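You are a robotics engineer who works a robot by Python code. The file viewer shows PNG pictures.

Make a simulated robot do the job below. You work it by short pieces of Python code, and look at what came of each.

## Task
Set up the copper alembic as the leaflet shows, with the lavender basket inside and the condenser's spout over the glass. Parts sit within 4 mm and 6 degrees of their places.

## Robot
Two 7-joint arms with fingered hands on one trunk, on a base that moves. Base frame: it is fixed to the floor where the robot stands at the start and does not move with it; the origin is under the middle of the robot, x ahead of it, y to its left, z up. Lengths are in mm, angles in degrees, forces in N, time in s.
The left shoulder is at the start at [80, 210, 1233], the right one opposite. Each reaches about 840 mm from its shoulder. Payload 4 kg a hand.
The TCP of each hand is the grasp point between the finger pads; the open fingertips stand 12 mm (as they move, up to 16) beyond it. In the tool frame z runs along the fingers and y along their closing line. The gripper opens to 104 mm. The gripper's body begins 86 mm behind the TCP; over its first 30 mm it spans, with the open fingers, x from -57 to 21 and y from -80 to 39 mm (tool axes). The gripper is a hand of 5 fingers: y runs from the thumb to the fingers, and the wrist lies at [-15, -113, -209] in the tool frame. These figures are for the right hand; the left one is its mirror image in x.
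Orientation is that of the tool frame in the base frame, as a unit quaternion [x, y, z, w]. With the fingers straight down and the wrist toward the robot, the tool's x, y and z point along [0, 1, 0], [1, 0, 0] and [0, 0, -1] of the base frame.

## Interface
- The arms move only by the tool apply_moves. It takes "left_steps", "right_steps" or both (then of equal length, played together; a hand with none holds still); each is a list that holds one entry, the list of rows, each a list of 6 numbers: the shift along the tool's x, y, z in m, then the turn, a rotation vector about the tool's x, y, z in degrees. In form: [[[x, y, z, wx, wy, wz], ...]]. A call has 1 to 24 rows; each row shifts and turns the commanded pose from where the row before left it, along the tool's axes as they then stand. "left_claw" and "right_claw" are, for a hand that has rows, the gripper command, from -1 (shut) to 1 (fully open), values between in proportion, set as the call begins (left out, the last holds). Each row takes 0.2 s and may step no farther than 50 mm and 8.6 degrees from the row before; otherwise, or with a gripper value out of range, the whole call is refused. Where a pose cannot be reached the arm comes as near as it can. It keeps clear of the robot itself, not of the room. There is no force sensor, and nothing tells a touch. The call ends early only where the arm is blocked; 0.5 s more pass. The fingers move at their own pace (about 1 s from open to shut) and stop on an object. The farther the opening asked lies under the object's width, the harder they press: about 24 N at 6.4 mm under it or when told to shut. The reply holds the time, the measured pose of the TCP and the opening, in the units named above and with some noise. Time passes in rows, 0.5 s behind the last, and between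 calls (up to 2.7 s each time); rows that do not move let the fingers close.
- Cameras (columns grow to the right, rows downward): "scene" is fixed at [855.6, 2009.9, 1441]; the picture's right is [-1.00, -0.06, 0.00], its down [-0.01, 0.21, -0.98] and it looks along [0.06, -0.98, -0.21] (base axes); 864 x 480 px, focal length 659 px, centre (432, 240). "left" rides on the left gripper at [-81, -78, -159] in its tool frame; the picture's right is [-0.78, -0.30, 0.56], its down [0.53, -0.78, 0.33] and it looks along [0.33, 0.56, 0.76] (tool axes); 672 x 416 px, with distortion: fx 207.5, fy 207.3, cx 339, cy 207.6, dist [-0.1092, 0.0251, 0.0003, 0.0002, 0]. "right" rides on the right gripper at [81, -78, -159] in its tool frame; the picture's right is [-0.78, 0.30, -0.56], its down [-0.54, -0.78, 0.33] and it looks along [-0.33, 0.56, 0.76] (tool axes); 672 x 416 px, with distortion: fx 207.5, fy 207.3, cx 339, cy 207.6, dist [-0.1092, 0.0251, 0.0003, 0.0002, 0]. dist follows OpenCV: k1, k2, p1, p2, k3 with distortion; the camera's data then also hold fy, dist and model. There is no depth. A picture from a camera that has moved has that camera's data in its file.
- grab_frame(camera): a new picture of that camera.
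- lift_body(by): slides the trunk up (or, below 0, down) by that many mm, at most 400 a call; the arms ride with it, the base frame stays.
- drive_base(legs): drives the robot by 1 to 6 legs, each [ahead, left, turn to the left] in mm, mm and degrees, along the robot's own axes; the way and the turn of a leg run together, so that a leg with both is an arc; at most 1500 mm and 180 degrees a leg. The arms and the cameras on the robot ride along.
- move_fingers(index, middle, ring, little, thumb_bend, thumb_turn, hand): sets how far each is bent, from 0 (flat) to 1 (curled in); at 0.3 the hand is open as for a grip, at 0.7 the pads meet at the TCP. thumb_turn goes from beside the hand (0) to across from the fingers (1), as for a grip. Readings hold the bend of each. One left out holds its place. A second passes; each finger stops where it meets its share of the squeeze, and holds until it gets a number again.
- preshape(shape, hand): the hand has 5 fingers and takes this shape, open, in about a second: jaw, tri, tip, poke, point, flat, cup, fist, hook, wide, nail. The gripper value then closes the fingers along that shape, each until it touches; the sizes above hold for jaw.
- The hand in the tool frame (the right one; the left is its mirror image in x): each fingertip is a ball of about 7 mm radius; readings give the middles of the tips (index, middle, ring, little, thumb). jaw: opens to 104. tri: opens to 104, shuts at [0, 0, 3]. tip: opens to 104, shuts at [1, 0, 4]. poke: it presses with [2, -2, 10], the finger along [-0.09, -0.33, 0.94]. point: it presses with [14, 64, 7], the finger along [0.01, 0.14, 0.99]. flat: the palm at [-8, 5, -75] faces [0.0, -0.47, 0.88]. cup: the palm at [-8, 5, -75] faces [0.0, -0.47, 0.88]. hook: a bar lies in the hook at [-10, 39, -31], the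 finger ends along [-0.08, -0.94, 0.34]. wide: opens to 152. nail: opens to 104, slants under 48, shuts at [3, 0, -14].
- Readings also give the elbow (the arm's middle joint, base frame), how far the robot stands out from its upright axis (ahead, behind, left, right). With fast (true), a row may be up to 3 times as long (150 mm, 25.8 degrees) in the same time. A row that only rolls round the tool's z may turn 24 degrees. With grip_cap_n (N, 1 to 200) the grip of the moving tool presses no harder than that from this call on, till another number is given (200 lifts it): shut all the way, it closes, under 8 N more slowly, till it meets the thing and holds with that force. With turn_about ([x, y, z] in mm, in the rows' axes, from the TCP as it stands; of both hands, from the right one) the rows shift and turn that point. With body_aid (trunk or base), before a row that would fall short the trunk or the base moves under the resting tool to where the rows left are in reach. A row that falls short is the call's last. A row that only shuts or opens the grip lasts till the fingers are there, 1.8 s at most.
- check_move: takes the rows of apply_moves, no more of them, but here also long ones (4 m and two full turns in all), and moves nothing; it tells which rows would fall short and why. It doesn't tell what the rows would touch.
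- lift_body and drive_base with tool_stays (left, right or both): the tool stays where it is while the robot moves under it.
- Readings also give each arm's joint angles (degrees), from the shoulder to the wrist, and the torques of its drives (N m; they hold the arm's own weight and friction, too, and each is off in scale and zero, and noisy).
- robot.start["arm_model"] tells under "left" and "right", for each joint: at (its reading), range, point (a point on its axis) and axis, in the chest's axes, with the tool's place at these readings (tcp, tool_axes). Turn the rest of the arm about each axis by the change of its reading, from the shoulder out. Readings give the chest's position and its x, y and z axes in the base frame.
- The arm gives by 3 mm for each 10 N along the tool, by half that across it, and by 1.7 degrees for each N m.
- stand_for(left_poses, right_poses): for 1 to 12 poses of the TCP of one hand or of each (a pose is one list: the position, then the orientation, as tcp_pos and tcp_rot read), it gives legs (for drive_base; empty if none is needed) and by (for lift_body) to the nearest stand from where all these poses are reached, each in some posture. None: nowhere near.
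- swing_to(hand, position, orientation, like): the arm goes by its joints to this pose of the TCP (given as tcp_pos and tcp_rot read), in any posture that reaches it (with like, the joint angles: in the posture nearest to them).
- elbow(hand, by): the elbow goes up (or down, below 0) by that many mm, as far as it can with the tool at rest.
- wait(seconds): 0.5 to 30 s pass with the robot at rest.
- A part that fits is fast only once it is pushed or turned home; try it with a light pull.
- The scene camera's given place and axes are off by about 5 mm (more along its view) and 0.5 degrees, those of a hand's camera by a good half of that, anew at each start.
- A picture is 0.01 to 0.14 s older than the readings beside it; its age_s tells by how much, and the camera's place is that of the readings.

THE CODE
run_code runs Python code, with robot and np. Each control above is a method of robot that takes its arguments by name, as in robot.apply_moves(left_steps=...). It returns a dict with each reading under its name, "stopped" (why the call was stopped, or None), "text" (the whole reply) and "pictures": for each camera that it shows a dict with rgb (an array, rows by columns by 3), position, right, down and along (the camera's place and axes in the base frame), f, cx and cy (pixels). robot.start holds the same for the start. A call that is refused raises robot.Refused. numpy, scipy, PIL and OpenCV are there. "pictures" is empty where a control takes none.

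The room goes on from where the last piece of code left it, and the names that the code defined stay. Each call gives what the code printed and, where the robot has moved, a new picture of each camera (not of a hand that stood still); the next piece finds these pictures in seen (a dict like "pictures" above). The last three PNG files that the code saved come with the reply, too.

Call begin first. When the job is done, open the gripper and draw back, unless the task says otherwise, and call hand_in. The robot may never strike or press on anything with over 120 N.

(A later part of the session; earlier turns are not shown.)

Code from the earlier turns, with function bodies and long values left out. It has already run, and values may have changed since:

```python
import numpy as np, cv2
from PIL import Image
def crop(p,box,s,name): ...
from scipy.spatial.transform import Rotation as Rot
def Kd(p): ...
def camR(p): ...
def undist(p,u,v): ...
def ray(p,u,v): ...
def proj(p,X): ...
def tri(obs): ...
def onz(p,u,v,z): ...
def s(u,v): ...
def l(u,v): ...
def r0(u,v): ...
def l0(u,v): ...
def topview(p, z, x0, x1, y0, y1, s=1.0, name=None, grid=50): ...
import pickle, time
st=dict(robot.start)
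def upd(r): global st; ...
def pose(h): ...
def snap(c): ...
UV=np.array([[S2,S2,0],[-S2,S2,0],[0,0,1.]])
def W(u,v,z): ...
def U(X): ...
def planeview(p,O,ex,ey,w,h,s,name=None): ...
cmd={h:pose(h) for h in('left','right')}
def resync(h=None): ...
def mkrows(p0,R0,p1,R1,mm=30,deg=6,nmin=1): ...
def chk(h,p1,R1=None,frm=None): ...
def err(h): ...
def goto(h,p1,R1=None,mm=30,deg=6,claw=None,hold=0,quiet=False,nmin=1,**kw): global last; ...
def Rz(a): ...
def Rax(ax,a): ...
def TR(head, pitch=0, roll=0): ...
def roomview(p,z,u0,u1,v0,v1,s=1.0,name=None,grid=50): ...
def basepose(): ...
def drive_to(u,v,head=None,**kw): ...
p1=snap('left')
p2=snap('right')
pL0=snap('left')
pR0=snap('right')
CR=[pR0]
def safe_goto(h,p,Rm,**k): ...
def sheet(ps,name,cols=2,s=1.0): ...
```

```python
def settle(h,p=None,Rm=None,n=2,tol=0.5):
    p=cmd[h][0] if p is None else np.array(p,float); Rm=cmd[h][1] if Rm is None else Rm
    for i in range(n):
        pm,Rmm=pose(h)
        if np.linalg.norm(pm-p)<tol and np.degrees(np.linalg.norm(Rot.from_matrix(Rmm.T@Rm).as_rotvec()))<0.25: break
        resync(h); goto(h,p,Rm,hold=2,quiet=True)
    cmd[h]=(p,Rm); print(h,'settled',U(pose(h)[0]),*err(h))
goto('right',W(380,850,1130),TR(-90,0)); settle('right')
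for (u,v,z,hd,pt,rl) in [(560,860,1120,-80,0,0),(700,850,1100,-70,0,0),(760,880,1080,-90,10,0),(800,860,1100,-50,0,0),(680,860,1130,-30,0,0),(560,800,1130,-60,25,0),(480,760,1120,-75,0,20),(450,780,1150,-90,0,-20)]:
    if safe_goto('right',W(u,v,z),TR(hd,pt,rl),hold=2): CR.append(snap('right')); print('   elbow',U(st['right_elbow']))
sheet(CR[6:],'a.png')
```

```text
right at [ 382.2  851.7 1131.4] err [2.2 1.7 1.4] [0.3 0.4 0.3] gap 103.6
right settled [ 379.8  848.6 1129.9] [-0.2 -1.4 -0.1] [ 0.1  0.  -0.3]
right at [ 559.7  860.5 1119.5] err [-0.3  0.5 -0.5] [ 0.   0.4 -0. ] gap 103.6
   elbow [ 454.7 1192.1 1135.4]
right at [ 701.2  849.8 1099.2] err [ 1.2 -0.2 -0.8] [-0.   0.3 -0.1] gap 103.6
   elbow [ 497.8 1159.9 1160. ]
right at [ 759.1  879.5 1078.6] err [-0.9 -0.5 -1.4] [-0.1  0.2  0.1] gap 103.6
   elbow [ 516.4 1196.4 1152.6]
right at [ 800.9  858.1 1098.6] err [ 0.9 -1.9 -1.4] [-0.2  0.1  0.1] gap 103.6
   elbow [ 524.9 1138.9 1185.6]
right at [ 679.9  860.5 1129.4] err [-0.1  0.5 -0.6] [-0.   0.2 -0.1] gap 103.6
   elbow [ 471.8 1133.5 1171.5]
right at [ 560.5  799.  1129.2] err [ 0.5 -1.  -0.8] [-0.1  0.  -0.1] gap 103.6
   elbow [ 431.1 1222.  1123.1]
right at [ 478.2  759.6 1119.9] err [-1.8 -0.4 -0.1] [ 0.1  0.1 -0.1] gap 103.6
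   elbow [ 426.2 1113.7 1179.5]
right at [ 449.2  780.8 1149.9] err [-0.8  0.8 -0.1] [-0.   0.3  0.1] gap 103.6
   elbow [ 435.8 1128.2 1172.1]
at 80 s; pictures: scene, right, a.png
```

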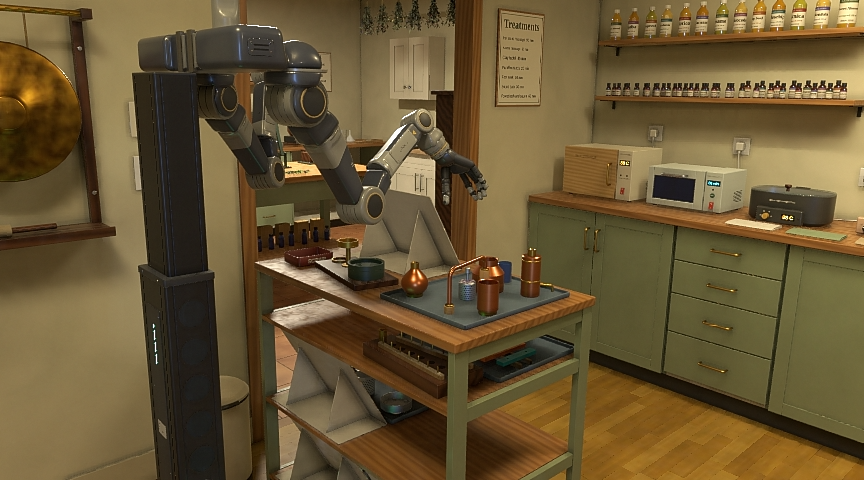

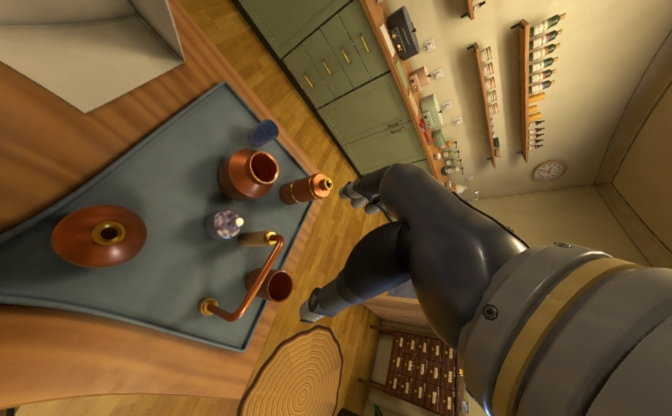

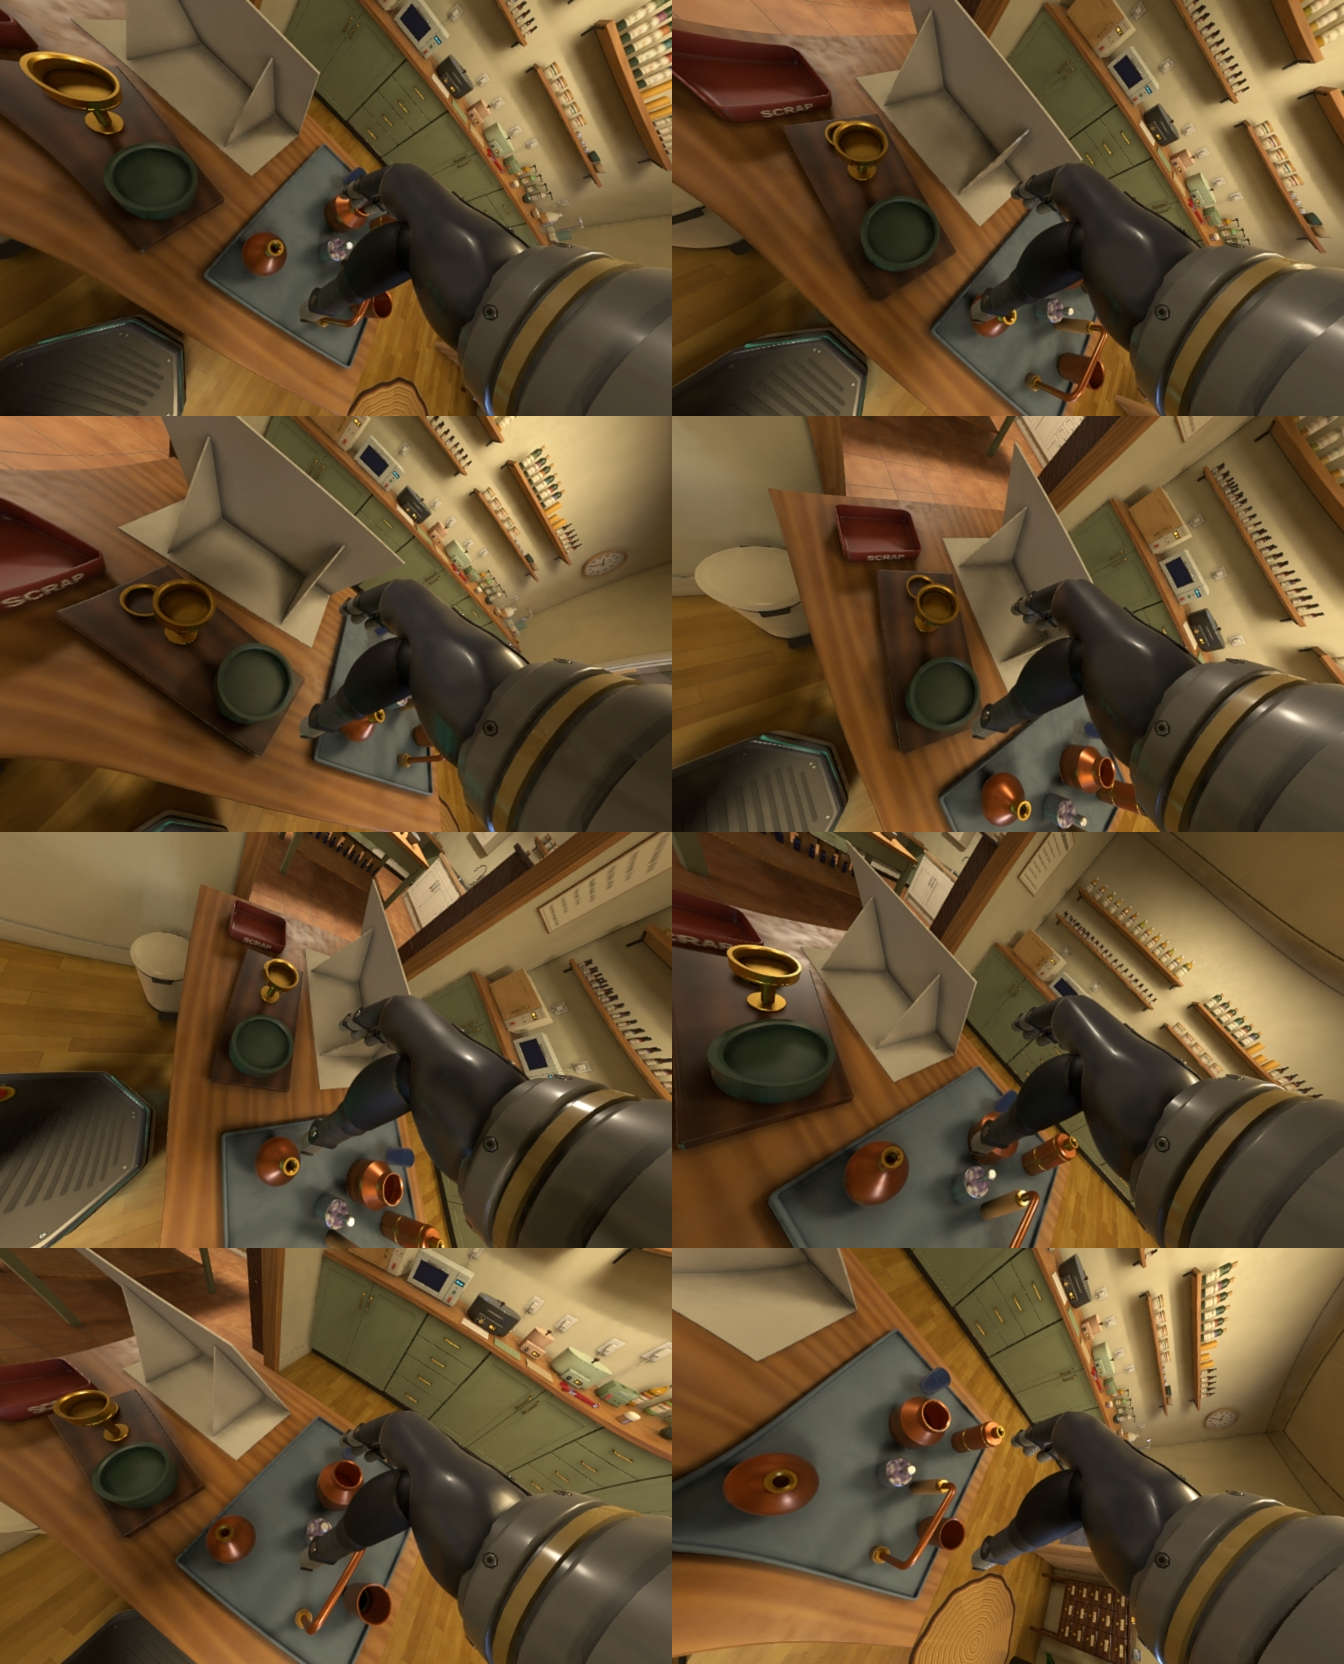

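```python
from scipy.optimize import least_squares
import itertools
mR=np.full((416,672),255,np.uint8)
cv2.fillPoly(mR,[np.array([(332,188),(385,158),(420,158),(530,238),(570,236),(672,258),(672,416),(452,416),(452,352),(405,290),(335,322),(296,328),(296,300),(335,265),(355,228),(345,212)])],0)
mLm=np.ascontiguousarray(np.roll(mR[:,::-1],6,1)); mLm[255:,:8]=0; mLm[:,:6]=mLm[:,6:7]
sift=cv2.SIFT_create(contrastThreshold=0.015)
def feats(p):
    if 'ft' in p: return p['ft']
    m=mR if p['cam']=='right' else mLm
    g=cv2.cvtColor(p['rgb'],cv2.COLOR_RGB2GRAY); g2=cv2.resize(g,None,fx=2,fy=2,interpolation=cv2.INTER_CUBIC)
    k,d=sift.detectAndCompute(g2,cv2.resize(m,None,fx=2,fy=2,interpolation=0))
    a=(np.array([x.pt for x in k])-0.25+0.5)/2-0.5
    # table-plane rectified
    s_=1.5;u0,v1=200,1050;Wd=int(1000*s_);H=int(650*s_); ii,jj=np.mgrid[0:H,0:Wd]
    X=np.stack([u0+jj/s_,v1-ii/s_,np.full(ii.shape,862.)],-1).reshape(-1,3)@UV.T
    uv=np.clip(proj(p,X),-1e4,1e4).reshape(H,Wd,2).astype(np.float32)
    c=((X-p['position'])@camR(p)); bad=((c[:,2]<=0)|(np.hypot(c[:,0],c[:,1])>2.2*c[:,2])).reshape(H,Wd)
    im=cv2.remap(g,uv[...,0],uv[...,1],cv2.INTER_CUBIC); mm=cv2.remap(m,uv[...,0],uv[...,1],0); mm[bad]=0; mm=cv2.erode(mm,np.ones((15,15)))
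    k2,d2=cv2.SIFT_create(contrastThreshold=0.006).detectAndCompute(im,mm)
    if len(k2):
        q=np.array([x.pt for x in k2])-0.25; b=proj(p,np.stack([u0+q[:,0]/s_,v1-q[:,1]/s_,np.full(len(q),862.)],1)@UV.T)
    else: b=np.zeros((0,2)); d2=np.zeros((0,128),np.float32)
    p['ft']=[(a,d),(b,d2)]; return p['ft']
def nrm(p,a):
    x,y=undist(p,a[:,0],a[:,1]); r=np.stack([x,y,np.ones_like(x)],1); return r/np.linalg.norm(r,axis=1,keepdims=True)
def epi(o1,r1,o2,r2):
    b=o2-o1; n1=np.cross(b,r1); n2=np.cross(b,r2); e=np.sum(n1*r2,1)
    return e/np.sqrt(np.sum(np.cross(n1,r2)**2,1)+np.sum(np.cross(n2,r1)**2,1)+1e-9)
bf=cv2.BFMatcher()
def matchall(C,thr=0.02):
    M=[]
    for i,j in itertools.combinations(range(len(C)),2):
        if np.linalg.norm(C[i]['position']-C[j]['position'])<30: continue
        for t in (0,1):
            a,da=feats(C[i])[t]; b,db=feats(C[j])[t]
            if len(a)<5 or len(b)<5: continue
            mm=[m for m,n in bf.knnMatch(da,db,k=2) if m.distance<0.72*n.distance]
            if not mm: continue
            A=a[[m.queryIdx for m in mm]];B=b[[m.trainIdx for m in mm]]
            e=epi(C[i]['position'],nrm(C[i],A)@camR(C[i]).T,C[j]['position'],nrm(C[j],B)@camR(C[j]).T)
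            ok=np.abs(e)<thr
            if ok.sum()>=3: M.append((i,j,A[ok],B[ok],t))
    return M
t0=time.time(); MR=matchall(CR); print(len(MR),sum(len(m[2]) for m in MR if m[4]==0),sum(len(m[2]) for m in MR if m[4]==1),time.time()-t0)
def calib(C,M,cams=('right',),sp=0.4,sr=0.06,off=0.0):
    N=len(C); R0=[camR(p) for p in C]; nc=len(cams); ci=[cams.index(p['cam']) for p in C]
    RR=[(i,j,nrm(C[i],A+off),nrm(C[j],B+off)) for i,j,A,B,t in M]
    def f(x,only=False):
        d=x[:6*nc].reshape(nc,6); y=x[6*nc:].reshape(N,6)
        O=[C[i]['position']+R0[i]@d[ci[i],:3]+y[i,:3] for i in range(N)]
        Rr=[R0[i]@Rot.from_rotvec(np.radians(d[ci[i],3:]+y[i,3:])).as_matrix() for i in range(N)]
        e=np.concatenate([epi(O[i],a@Rr[i].T,O[j],b@Rr[j].T) for i,j,a,b in RR])*207
        if only: return e
        e=e/0.35; e=np.sign(e)*np.sqrt(2*np.log1p(e*e/2))*0.6
        return np.concatenate([e,(y[:,:3]/sp).ravel(),(y[:,3:]/sr).ravel(),(d[:,:3]/4).ravel(),(d[:,3:]/0.5).ravel()])
    x0=np.zeros(6*nc+6*N); print('before',np.median(np.abs(f(x0,True))))
    s=least_squares(f,x0); cov=np.linalg.inv(s.jac.T@s.jac)
    print('after',np.median(np.abs(f(s.x,True))),'cost',s.cost); print('delta',np.round(s.x[:6*nc],2).tolist(),'sd',np.round(np.sqrt(np.diag(cov))[:6*nc],2).tolist())
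    print('pose res rms',np.round(s.x[6*nc:].reshape(N,6).std(0),2).tolist())
    return s.x[:6*nc].reshape(nc,6),s.x[6*nc:].reshape(N,6)
dR,yR=calib(CR,MR)
```

```text
169 9166 2409 34.53294587135315
before 0.33049918627907743
after 0.13124549584905462 cost 1917.878889936998
delta [1.44, 4.0, 5.36, -0.15, 0.15, 0.22] sd [0.55, 0.46, 0.58, 0.05, 0.04, 0.04]
pose res rms [0.4, 0.43, 0.31, 0.05, 0.04, 0.03]
at 80 s; pictures: none, as the robot has not moved
```

```python
DL={'right':dR[0],'left':np.zeros(6),'scene':np.zeros(6)}
def cor(p,y=None):
    if p.get('cor'): return p
    d=DL[p['cam']]; R0=camR(p); q=dict(p); y=np.zeros(6) if y is None else y
    q['position']=p['position']+R0@d[:3]+y[:3]; Rn=R0@Rot.from_rotvec(np.radians(d[3:]+y[3:])).as_matrix()
    q['right'],q['down'],q['along']=Rn.T; q['cor']=True; return q
VR=[cor(p,y) for p,y in zip(CR,yR)]
def vview(p,Xr,size=160,px=400):
    # upright pinhole view centred on room point Xr; size mm across at its distance
    X=W(*Xr); o=p['position']; a=X-o; D=np.linalg.norm(a); a=a/D
    r=np.cross(a,[0,0,1.]); r/=np.linalg.norm(r); d=np.cross(a,r); f=px*D/size; c=(px-1)/2
    ii,jj=np.mgrid[0:px,0:px]; Y=(o+D*(a+((jj-c)/f)[...,None]*r+((ii-c)/f)[...,None]*d)).reshape(-1,3)
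    uv=np.clip(proj(p,Y),-1e4,1e4).reshape(px,px,2).astype(np.float32)
    im=cv2.remap(p['rgb'],uv[...,0],uv[...,1],cv2.INTER_CUBIC)
    return dict(rgb=np.ascontiguousarray(im),position=o,right=r,down=d,along=a,f=f,cx=c,cy=c,cor=True,cam='v',src=p)
def circ(c,r,n=72):
    t=np.linspace(0,2*np.pi,n); return np.stack([c[0]+r*np.cos(t),c[1]+r*np.sin(t),np.full(n,c[2])],1)
def draw(v,Pr,col=(0,255,0),dots=True):
    uv=proj(v,np.atleast_2d(Pr)@UV.T)
    if dots:
        for a in uv:
            if np.all(np.abs(a)<5000): cv2.circle(v['rgb'],(int(round(a[0]*16)),int(round(a[1]*16))),12,col,-1,cv2.LINE_AA,4)
    else: cv2.polylines(v['rgb'],[np.round(uv*16).astype(np.int32)],False,col,1,cv2.LINE_AA,4)
def gam(im,g=0.7): return (255*(im/255.)**g).astype(np.uint8)
def show(ps,Xr,name,size=160,px=400,cols=3,circs=(),pts=(),g=0.7):
    vs=[]
    for k,p in enumerate(ps):
        v=vview(cor(p),Xr,size,px); v['rgb']=gam(v['rgb'],g)
        for c in circs: draw(v,circ(c[:3],c[3],int(max(16,c[3]*1.2))))
        for q in pts: draw(v,q,(0,255,255))
        cv2.putText(v['rgb'],str(p.get('id','')),(3,14),0,0.5,(255,255,0),1); vs.append(v)
    sheet(vs,name,cols); return vs
def visible(p,Xr,marg=12):
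    p=cor(p); X=W(*Xr); c=(X-p['position'])@camR(p)
    if c[2]<=0 or np.hypot(c[0],c[1])>2.0*c[2]: return False
    u,v=proj(p,X)[0]
    if not(marg<u<672-marg and marg<v<416-marg): return False
    return (mR if p['cam']=='right' else mLm)[int(v),int(u)]>0
for p in VR: print(p['id'],U(p['position']))
vs=show([VR[i] for i in (1,2,3,4,5,13)],(480,640,920),'a.png',200,480)
vs2=show([VR[i] for i in (6,7,8,9,10,11)],(910,850,920),'b.png',380,480)
```

```text
13 [ 544.4  990.7 1375.8]
14 [ 500.   938.  1265.2]
15 [ 409.9  837.4 1257.1]
16 [ 428.9  743.5 1241.2]
17 [ 452.3  831.  1257.5]
18 [ 407.   850.7 1246.2]
19 [ 623.2  950.1 1274. ]
20 [ 745.8  948.1 1254. ]
21 [ 837.2  983.1 1218.7]
22 [ 808.9  967.7 1253.8]
23 [ 652.1  965.3 1284.6]
24 [ 558.4  955.1 1237.5]
25 [ 477.7  838.6 1292.2]
26 [ 575.3  857.7 1268.6]
at 80 s; pictures: a.png, b.png
```

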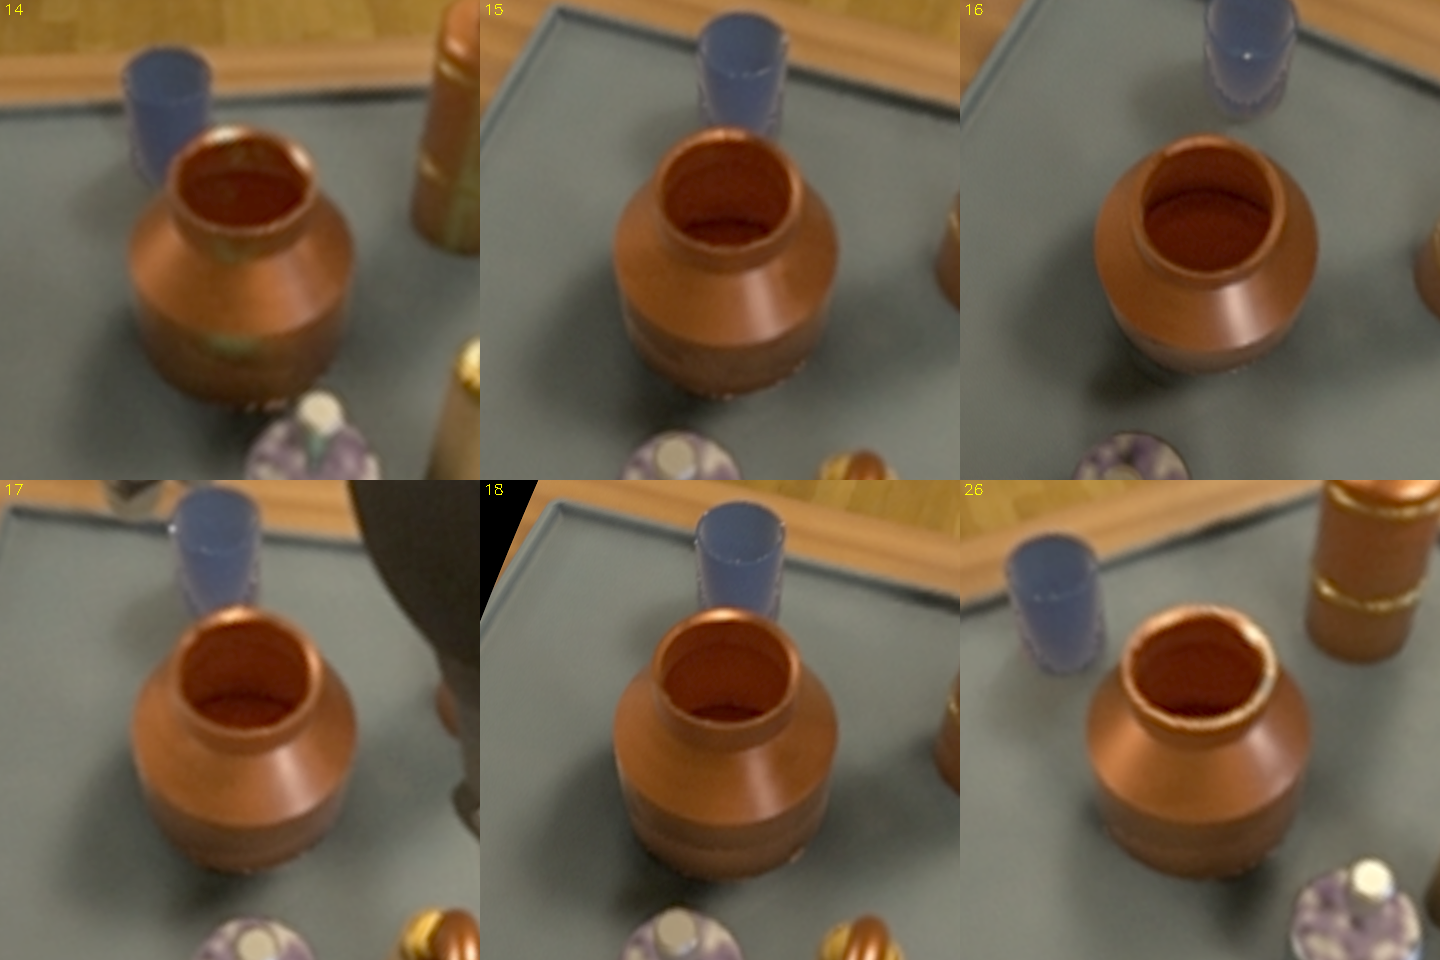

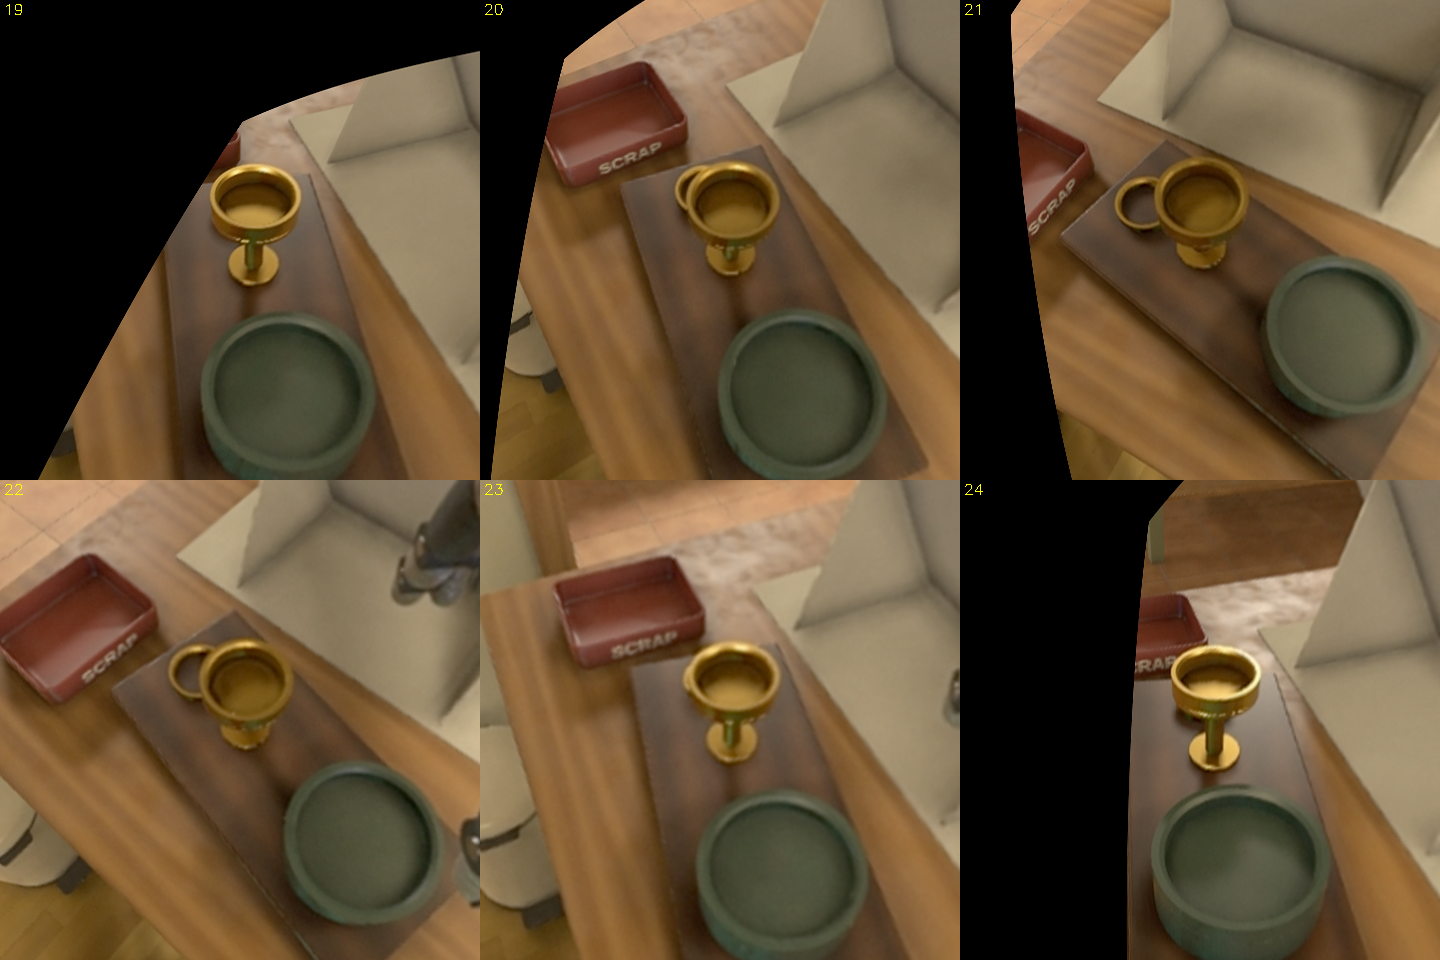

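```python
def sp(vs,x,y,px=480,cols=3):
    k=int(y//px)*cols+int(x//px); return (vs[k],x%px,y%px)
def trs(vs,pts,px=480,cols=3):
    X,e=tri([sp(vs,x,y,px,cols) for x,y in pts]); return U(X),e
print('pot top',trs(vs,[(243,181),(729,190),(1208,209),(249,673),(727,668),(1200,668)]))
print('glass top',trs(vs,[(168,73),(743,43),(1251,22),(218,520),(741,532),(1053,566)]))
print('cup top',trs(vs2,[(256,196),(733,199),(1202,198),(246,680),(733,677),(1216,673)]))
print('burner top',trs(vs2,[(288,386),(802,392),(1345,332),(363,840),(782,867),(1240,853)]))
print('ring',trs(vs2,[(1145,203),(198,672),(703,188)]))
print('foot',trs(vs2,[(253,264),(731,254),(1201,246),(245,727),(732,740),(1214,750)]))
from scipy.ndimage import map_coordinates
def prep(p):
    src=p.get('_g')
    if src is None:
        im=cv2.resize(np.sqrt(p['rgb'].astype(np.float32)/255),None,fx=3,fy=3,interpolation=cv2.INTER_CUBIC); src=cv2.GaussianBlur(im,(0,0),1.0); p['_g']=src
    return src
def samp(p,uv):
    g=prep(p); m=((uv+0.5)*3-0.5).astype(np.float32).reshape(1,-1,2)
    return cv2.remap(g,m[...,0],m[...,1],cv2.INTER_LINEAR,borderMode=cv2.BORDER_REPLICATE).reshape(uv.shape[:-1]+(3,))
def edgepts(p,Pr,Nr,win=2.0,mask=True):
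    # Pr room pts, Nr neighbour pts along the curve -> edge px, normals, strength
    uv=proj(p,Pr@UV.T); t=proj(p,Nr@UV.T)-uv; t/=np.linalg.norm(t,axis=1,keepdims=True)+1e-9; n=np.stack([t[:,1],-t[:,0]],1)
    s_=np.arange(-win-0.5,win+0.51,0.125); prof=samp(p,uv[:,None,:]+s_[None,:,None]*n[:,None,:])
    g=np.linalg.norm(prof[:,8:]-prof[:,:-8],axis=2); sc=s_[4:-4]; k=g.argmax(1)
    ok=(k>0)&(k<len(sc)-1)&(g.max(1)>0.025)&(uv[:,0]>3)&(uv[:,0]<668)&(uv[:,1]>3)&(uv[:,1]<412)
    if mask and p['cam']!='scene':
        m=(mR if p['cam']=='right' else mLm); ok&=m[np.clip(uv[:,1].astype(int),0,415),np.clip(uv[:,0].astype(int),0,671)]>0
    return uv+sc[k][:,None]*n,n,ok
def fitc(ps,c,arc=None,win=(2.5,1.5,1.2),fix=(),mask=True,quiet=False):
    ps=[cor(p) for p in ps]; c=np.array(c,float); fr=[i for i in range(4) if i not in fix]
    for w in win:
        D=[]
        for p in ps:
            t=np.linspace(0,2*np.pi,90,endpoint=False)
            if arc is not None:
                o=U(p['position']); a0=np.arctan2(o[1]-c[1],o[0]-c[0])
                t=a0+np.radians(np.linspace(arc[0],arc[1],50))
            f=lambda c,t:np.stack([c[0]+c[3]*np.cos(t),c[1]+c[3]*np.sin(t),np.full(len(t),c[2])],1)
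            e,n,ok=edgepts(p,f(c,t),f(c,t+0.01),w,mask); D.append((p,t[ok],e[ok],n[ok]))
        def res(x):
            cc=c.copy(); cc[fr]=x
            return np.concatenate([np.sum((proj(p,f(cc,t)@UV.T)-e)*n,1) for p,t,e,n in D if len(t)])
        s=least_squares(res,c[fr],loss='cauchy',f_scale=0.3); c[fr]=s.x
    if not quiet: print('  fit',np.round(c,1),'n',len(s.fun),'med',round(float(np.median(np.abs(s.fun))),2))
    return c
```

```text
pot top (array([477.8, 636.5, 951.2]), [0.6, 0.9, 0.9, 1.0, 0.5, 0.8])
glass top (array([506.7, 531.7, 918.5]), [0.9, 0.8, 1.1, 0.7, 0.2, 0.8])
cup top (array([915.6, 835.6, 958.2]), [0.8, 0.6, 0.7, 0.6, 0.7, 0.6])
burner top (array([782.1, 861.6, 914.9]), [1.4, 1.2, 1.4, 1.1, 0.4, 0.8])
ring (array([979.5, 826.8, 888.6]), [0.3, 0.7, 1.0])
foot (array([914.9, 836.2, 877.3]), [0.2, 1.5, 1.2, 1.1, 0.5, 0.9])
at 80 s; pictures: none, as the robot has not moved
```

```python
TV=[VR[i] for i in (1,2,3,4,5,13)]; BV=[VR[i] for i in (6,7,8,9,10,11)]
potI=fitc(TV,(477.8,636.5,951,25)); potO=fitc(TV,(477.8,636.5,951,29),arc=(100,260)); potS=fitc(TV,(477.8,636.5,918,46),arc=(-100,100)); potB=fitc(TV,(477.8,636.5,862,45),arc=(-60,60),fix=(0,1))
gl=fitc(TV,(506.7,531.7,918.5,21),arc=(80,280)); 
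cupO=fitc(BV,(915.6,835.6,958,33.5),arc=(80,280)); cupI=fitc(BV,(915.6,835.6,958,28))
bO=fitc(BV,(782,861.6,915,57),arc=(80,280)); bI=fitc(BV,(782,861.6,915,49))
rO=fitc(BV[2:4],(980,827,888,27),arc=(-160,20),fix=(2,)); rI=fitc(BV[2:4],(980,827,888,22),arc=(-160,20),fix=(2,))
vs=show(TV,(485,610,910),'a.png',200,480,circs=[potI,potO,potS,potB,gl])
vs2=show(BV,(880,845,920),'b.png',290,480,circs=[cupO,cupI,bO,bI,rO,rI])
vs3=show([VR[i] for i in (1,2,4,5,12,13)],(420,800,920),'c.png',280,480)
```

```text
fit [478.7 636.3 951.   25.6] n 530 med 0.19
  fit [478.7 635.9 950.3  25.7] n 297 med 0.19
  fit [478.9 636.2 911.   47.7] n 289 med 0.16
  fit [477.8 636.5 857.8  46.8] n 273 med 0.4
  fit [507.9 529.4 915.2  22. ] n 238 med 0.08
  fit [913.7 838.3 955.6  33.6] n 202 med 0.38
  fit [916.3 835.6 957.2  29. ] n 446 med 0.27
  fit [783.6 860.7 917.6  57.2] n 244 med 0.16
  fit [783.7 860.9 914.4  48.8] n 498 med 0.17
  fit [980.6 824.9 888.   28.2] n 98 med 0.08
  fit [977.  826.1 888.   25.2] n 92 med 0.25
at 80 s; pictures: a.png, b.png, c.png
```

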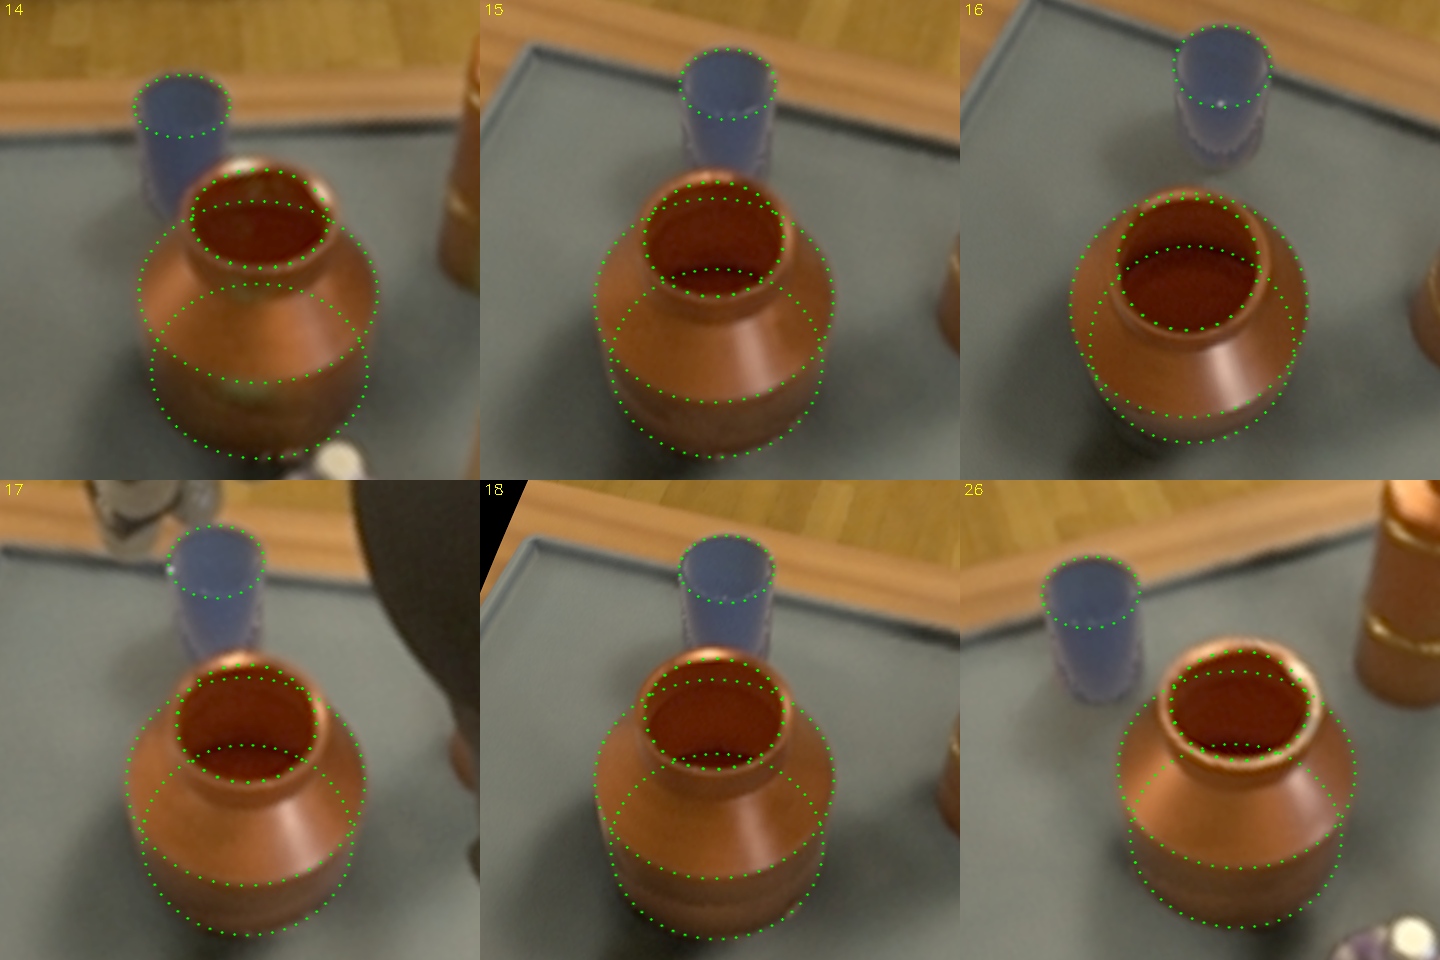

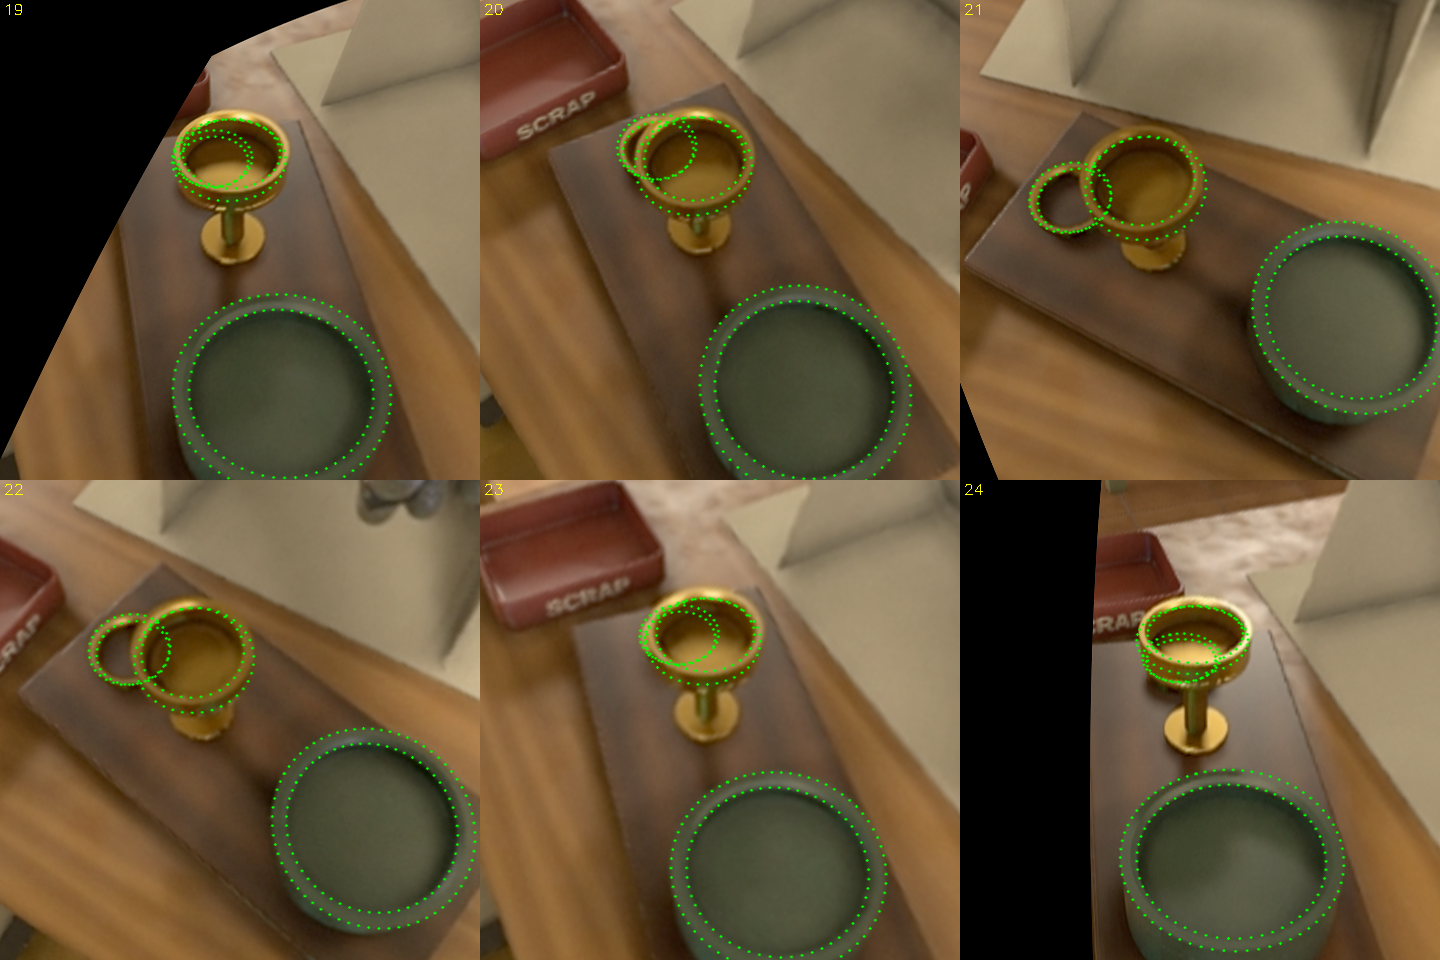

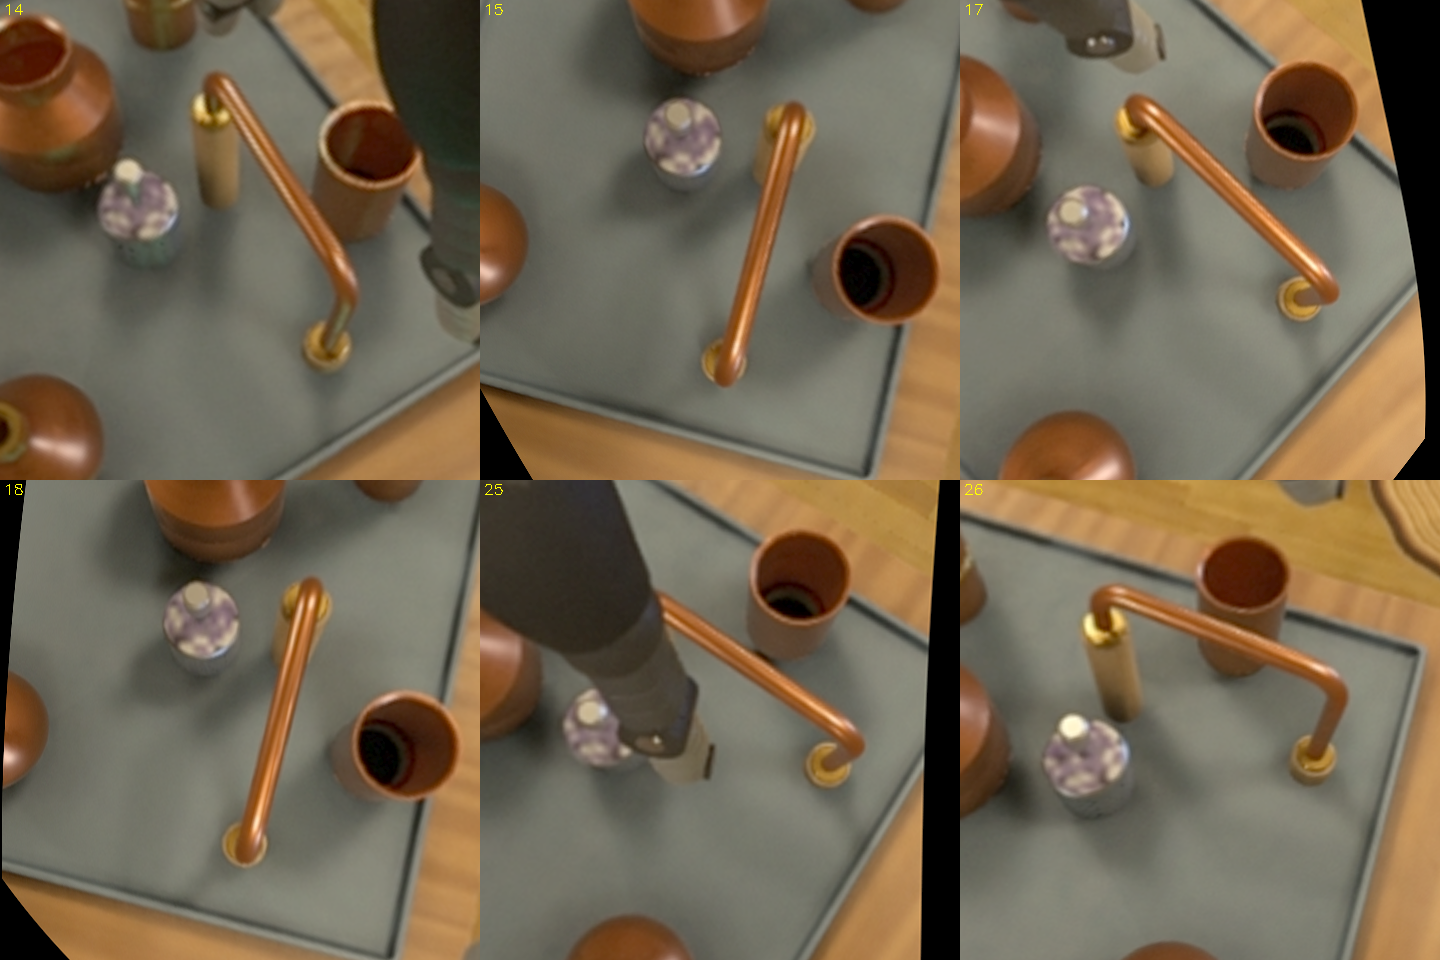

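```python
goto('right',W(330,900,1200),TR(-90,5))
CL=[pL0]; CL.append(snap('left'))
for (u,v,z,hd,pt,rl) in [(1060,860,1130,-100,0,0),(1090,850,1040,-110,5,0),(1080,880,1030,-135,0,0),(1020,860,1030,-80,0,0),(980,870,1060,-100,20,0),(900,850,1060,-100,0,20),(800,850,1080,-130,0,0),(700,830,1090,-120,10,-15),(650,800,1100,-140,0,0),(720,860,1100,-90,0,0)]:
    if safe_goto('left',W(u,v,z),TR(hd,pt,rl),hold=2): CL.append(snap('left')); print('   elbow',U(st['left_elbow']))
sheet(CL[2:],'a.png',3,0.8)
```

```text
right at [ 330.5  899.9 1198.5] err [ 0.5 -0.1 -1.5] [0.  0.3 0. ] gap 103.6
left at [1062.1  861.8 1129.4] err [ 2.1  1.8 -0.6] [-0.1  0.2 -0.2] gap 103.8
   elbow [ 928.6 1153.  1167.3]
left at [1092.4  851.9 1038.3] err [ 2.4  1.9 -1.7] [0.  0.2 0.2] gap 103.8
   elbow [ 934.5 1166.4 1161.2]
left at [1082.7  882.4 1030.8] err [2.7 2.4 0.8] [-0.2  0.3 -0. ] gap 103.8
   elbow [ 962.1 1158.  1178.8]
left at [1023.   861.1 1029.7] err [ 3.   1.1 -0.3] [-0.1  0.2 -0.2] gap 103.8
   elbow [ 868.4 1214.6 1125.9]
left at [ 982.2  870.4 1059.7] err [ 2.2  0.4 -0.3] [0.  0.  0.2] gap 103.8
   elbow [ 848.3 1265.7 1112.3]
left at [ 900.9  851.1 1060.5] err [0.9 1.1 0.5] [-0.1  0.1  0.2] gap 103.8
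   elbow [ 846.5 1240.8 1117.1]
left at [ 803.1  852.1 1079.6] err [ 3.1  2.1 -0.4] [-0.5  0.1 -0.4] gap 103.8
   elbow [ 857.  1187.8 1136.7]
left at [ 701.6  830.3 1091.5] err [1.6 0.3 1.5] [-0.1  0.  -0.1] gap 103.8
   elbow [ 833.2 1199.7 1126.3]
left at [ 651.9  802.4 1101. ] err [1.9 2.4 1. ] [-0.1  0.2 -0.3] gap 103.8
   elbow [ 821.  1122.2 1173.5]
left at [ 722.1  862.1 1101.2] err [2.1 2.1 1.2] [-0.   0.4  0.1] gap 103.8
   elbow [ 823.6 1203.  1129.4]
at 101 s; pictures: scene, right, left, a.png
```

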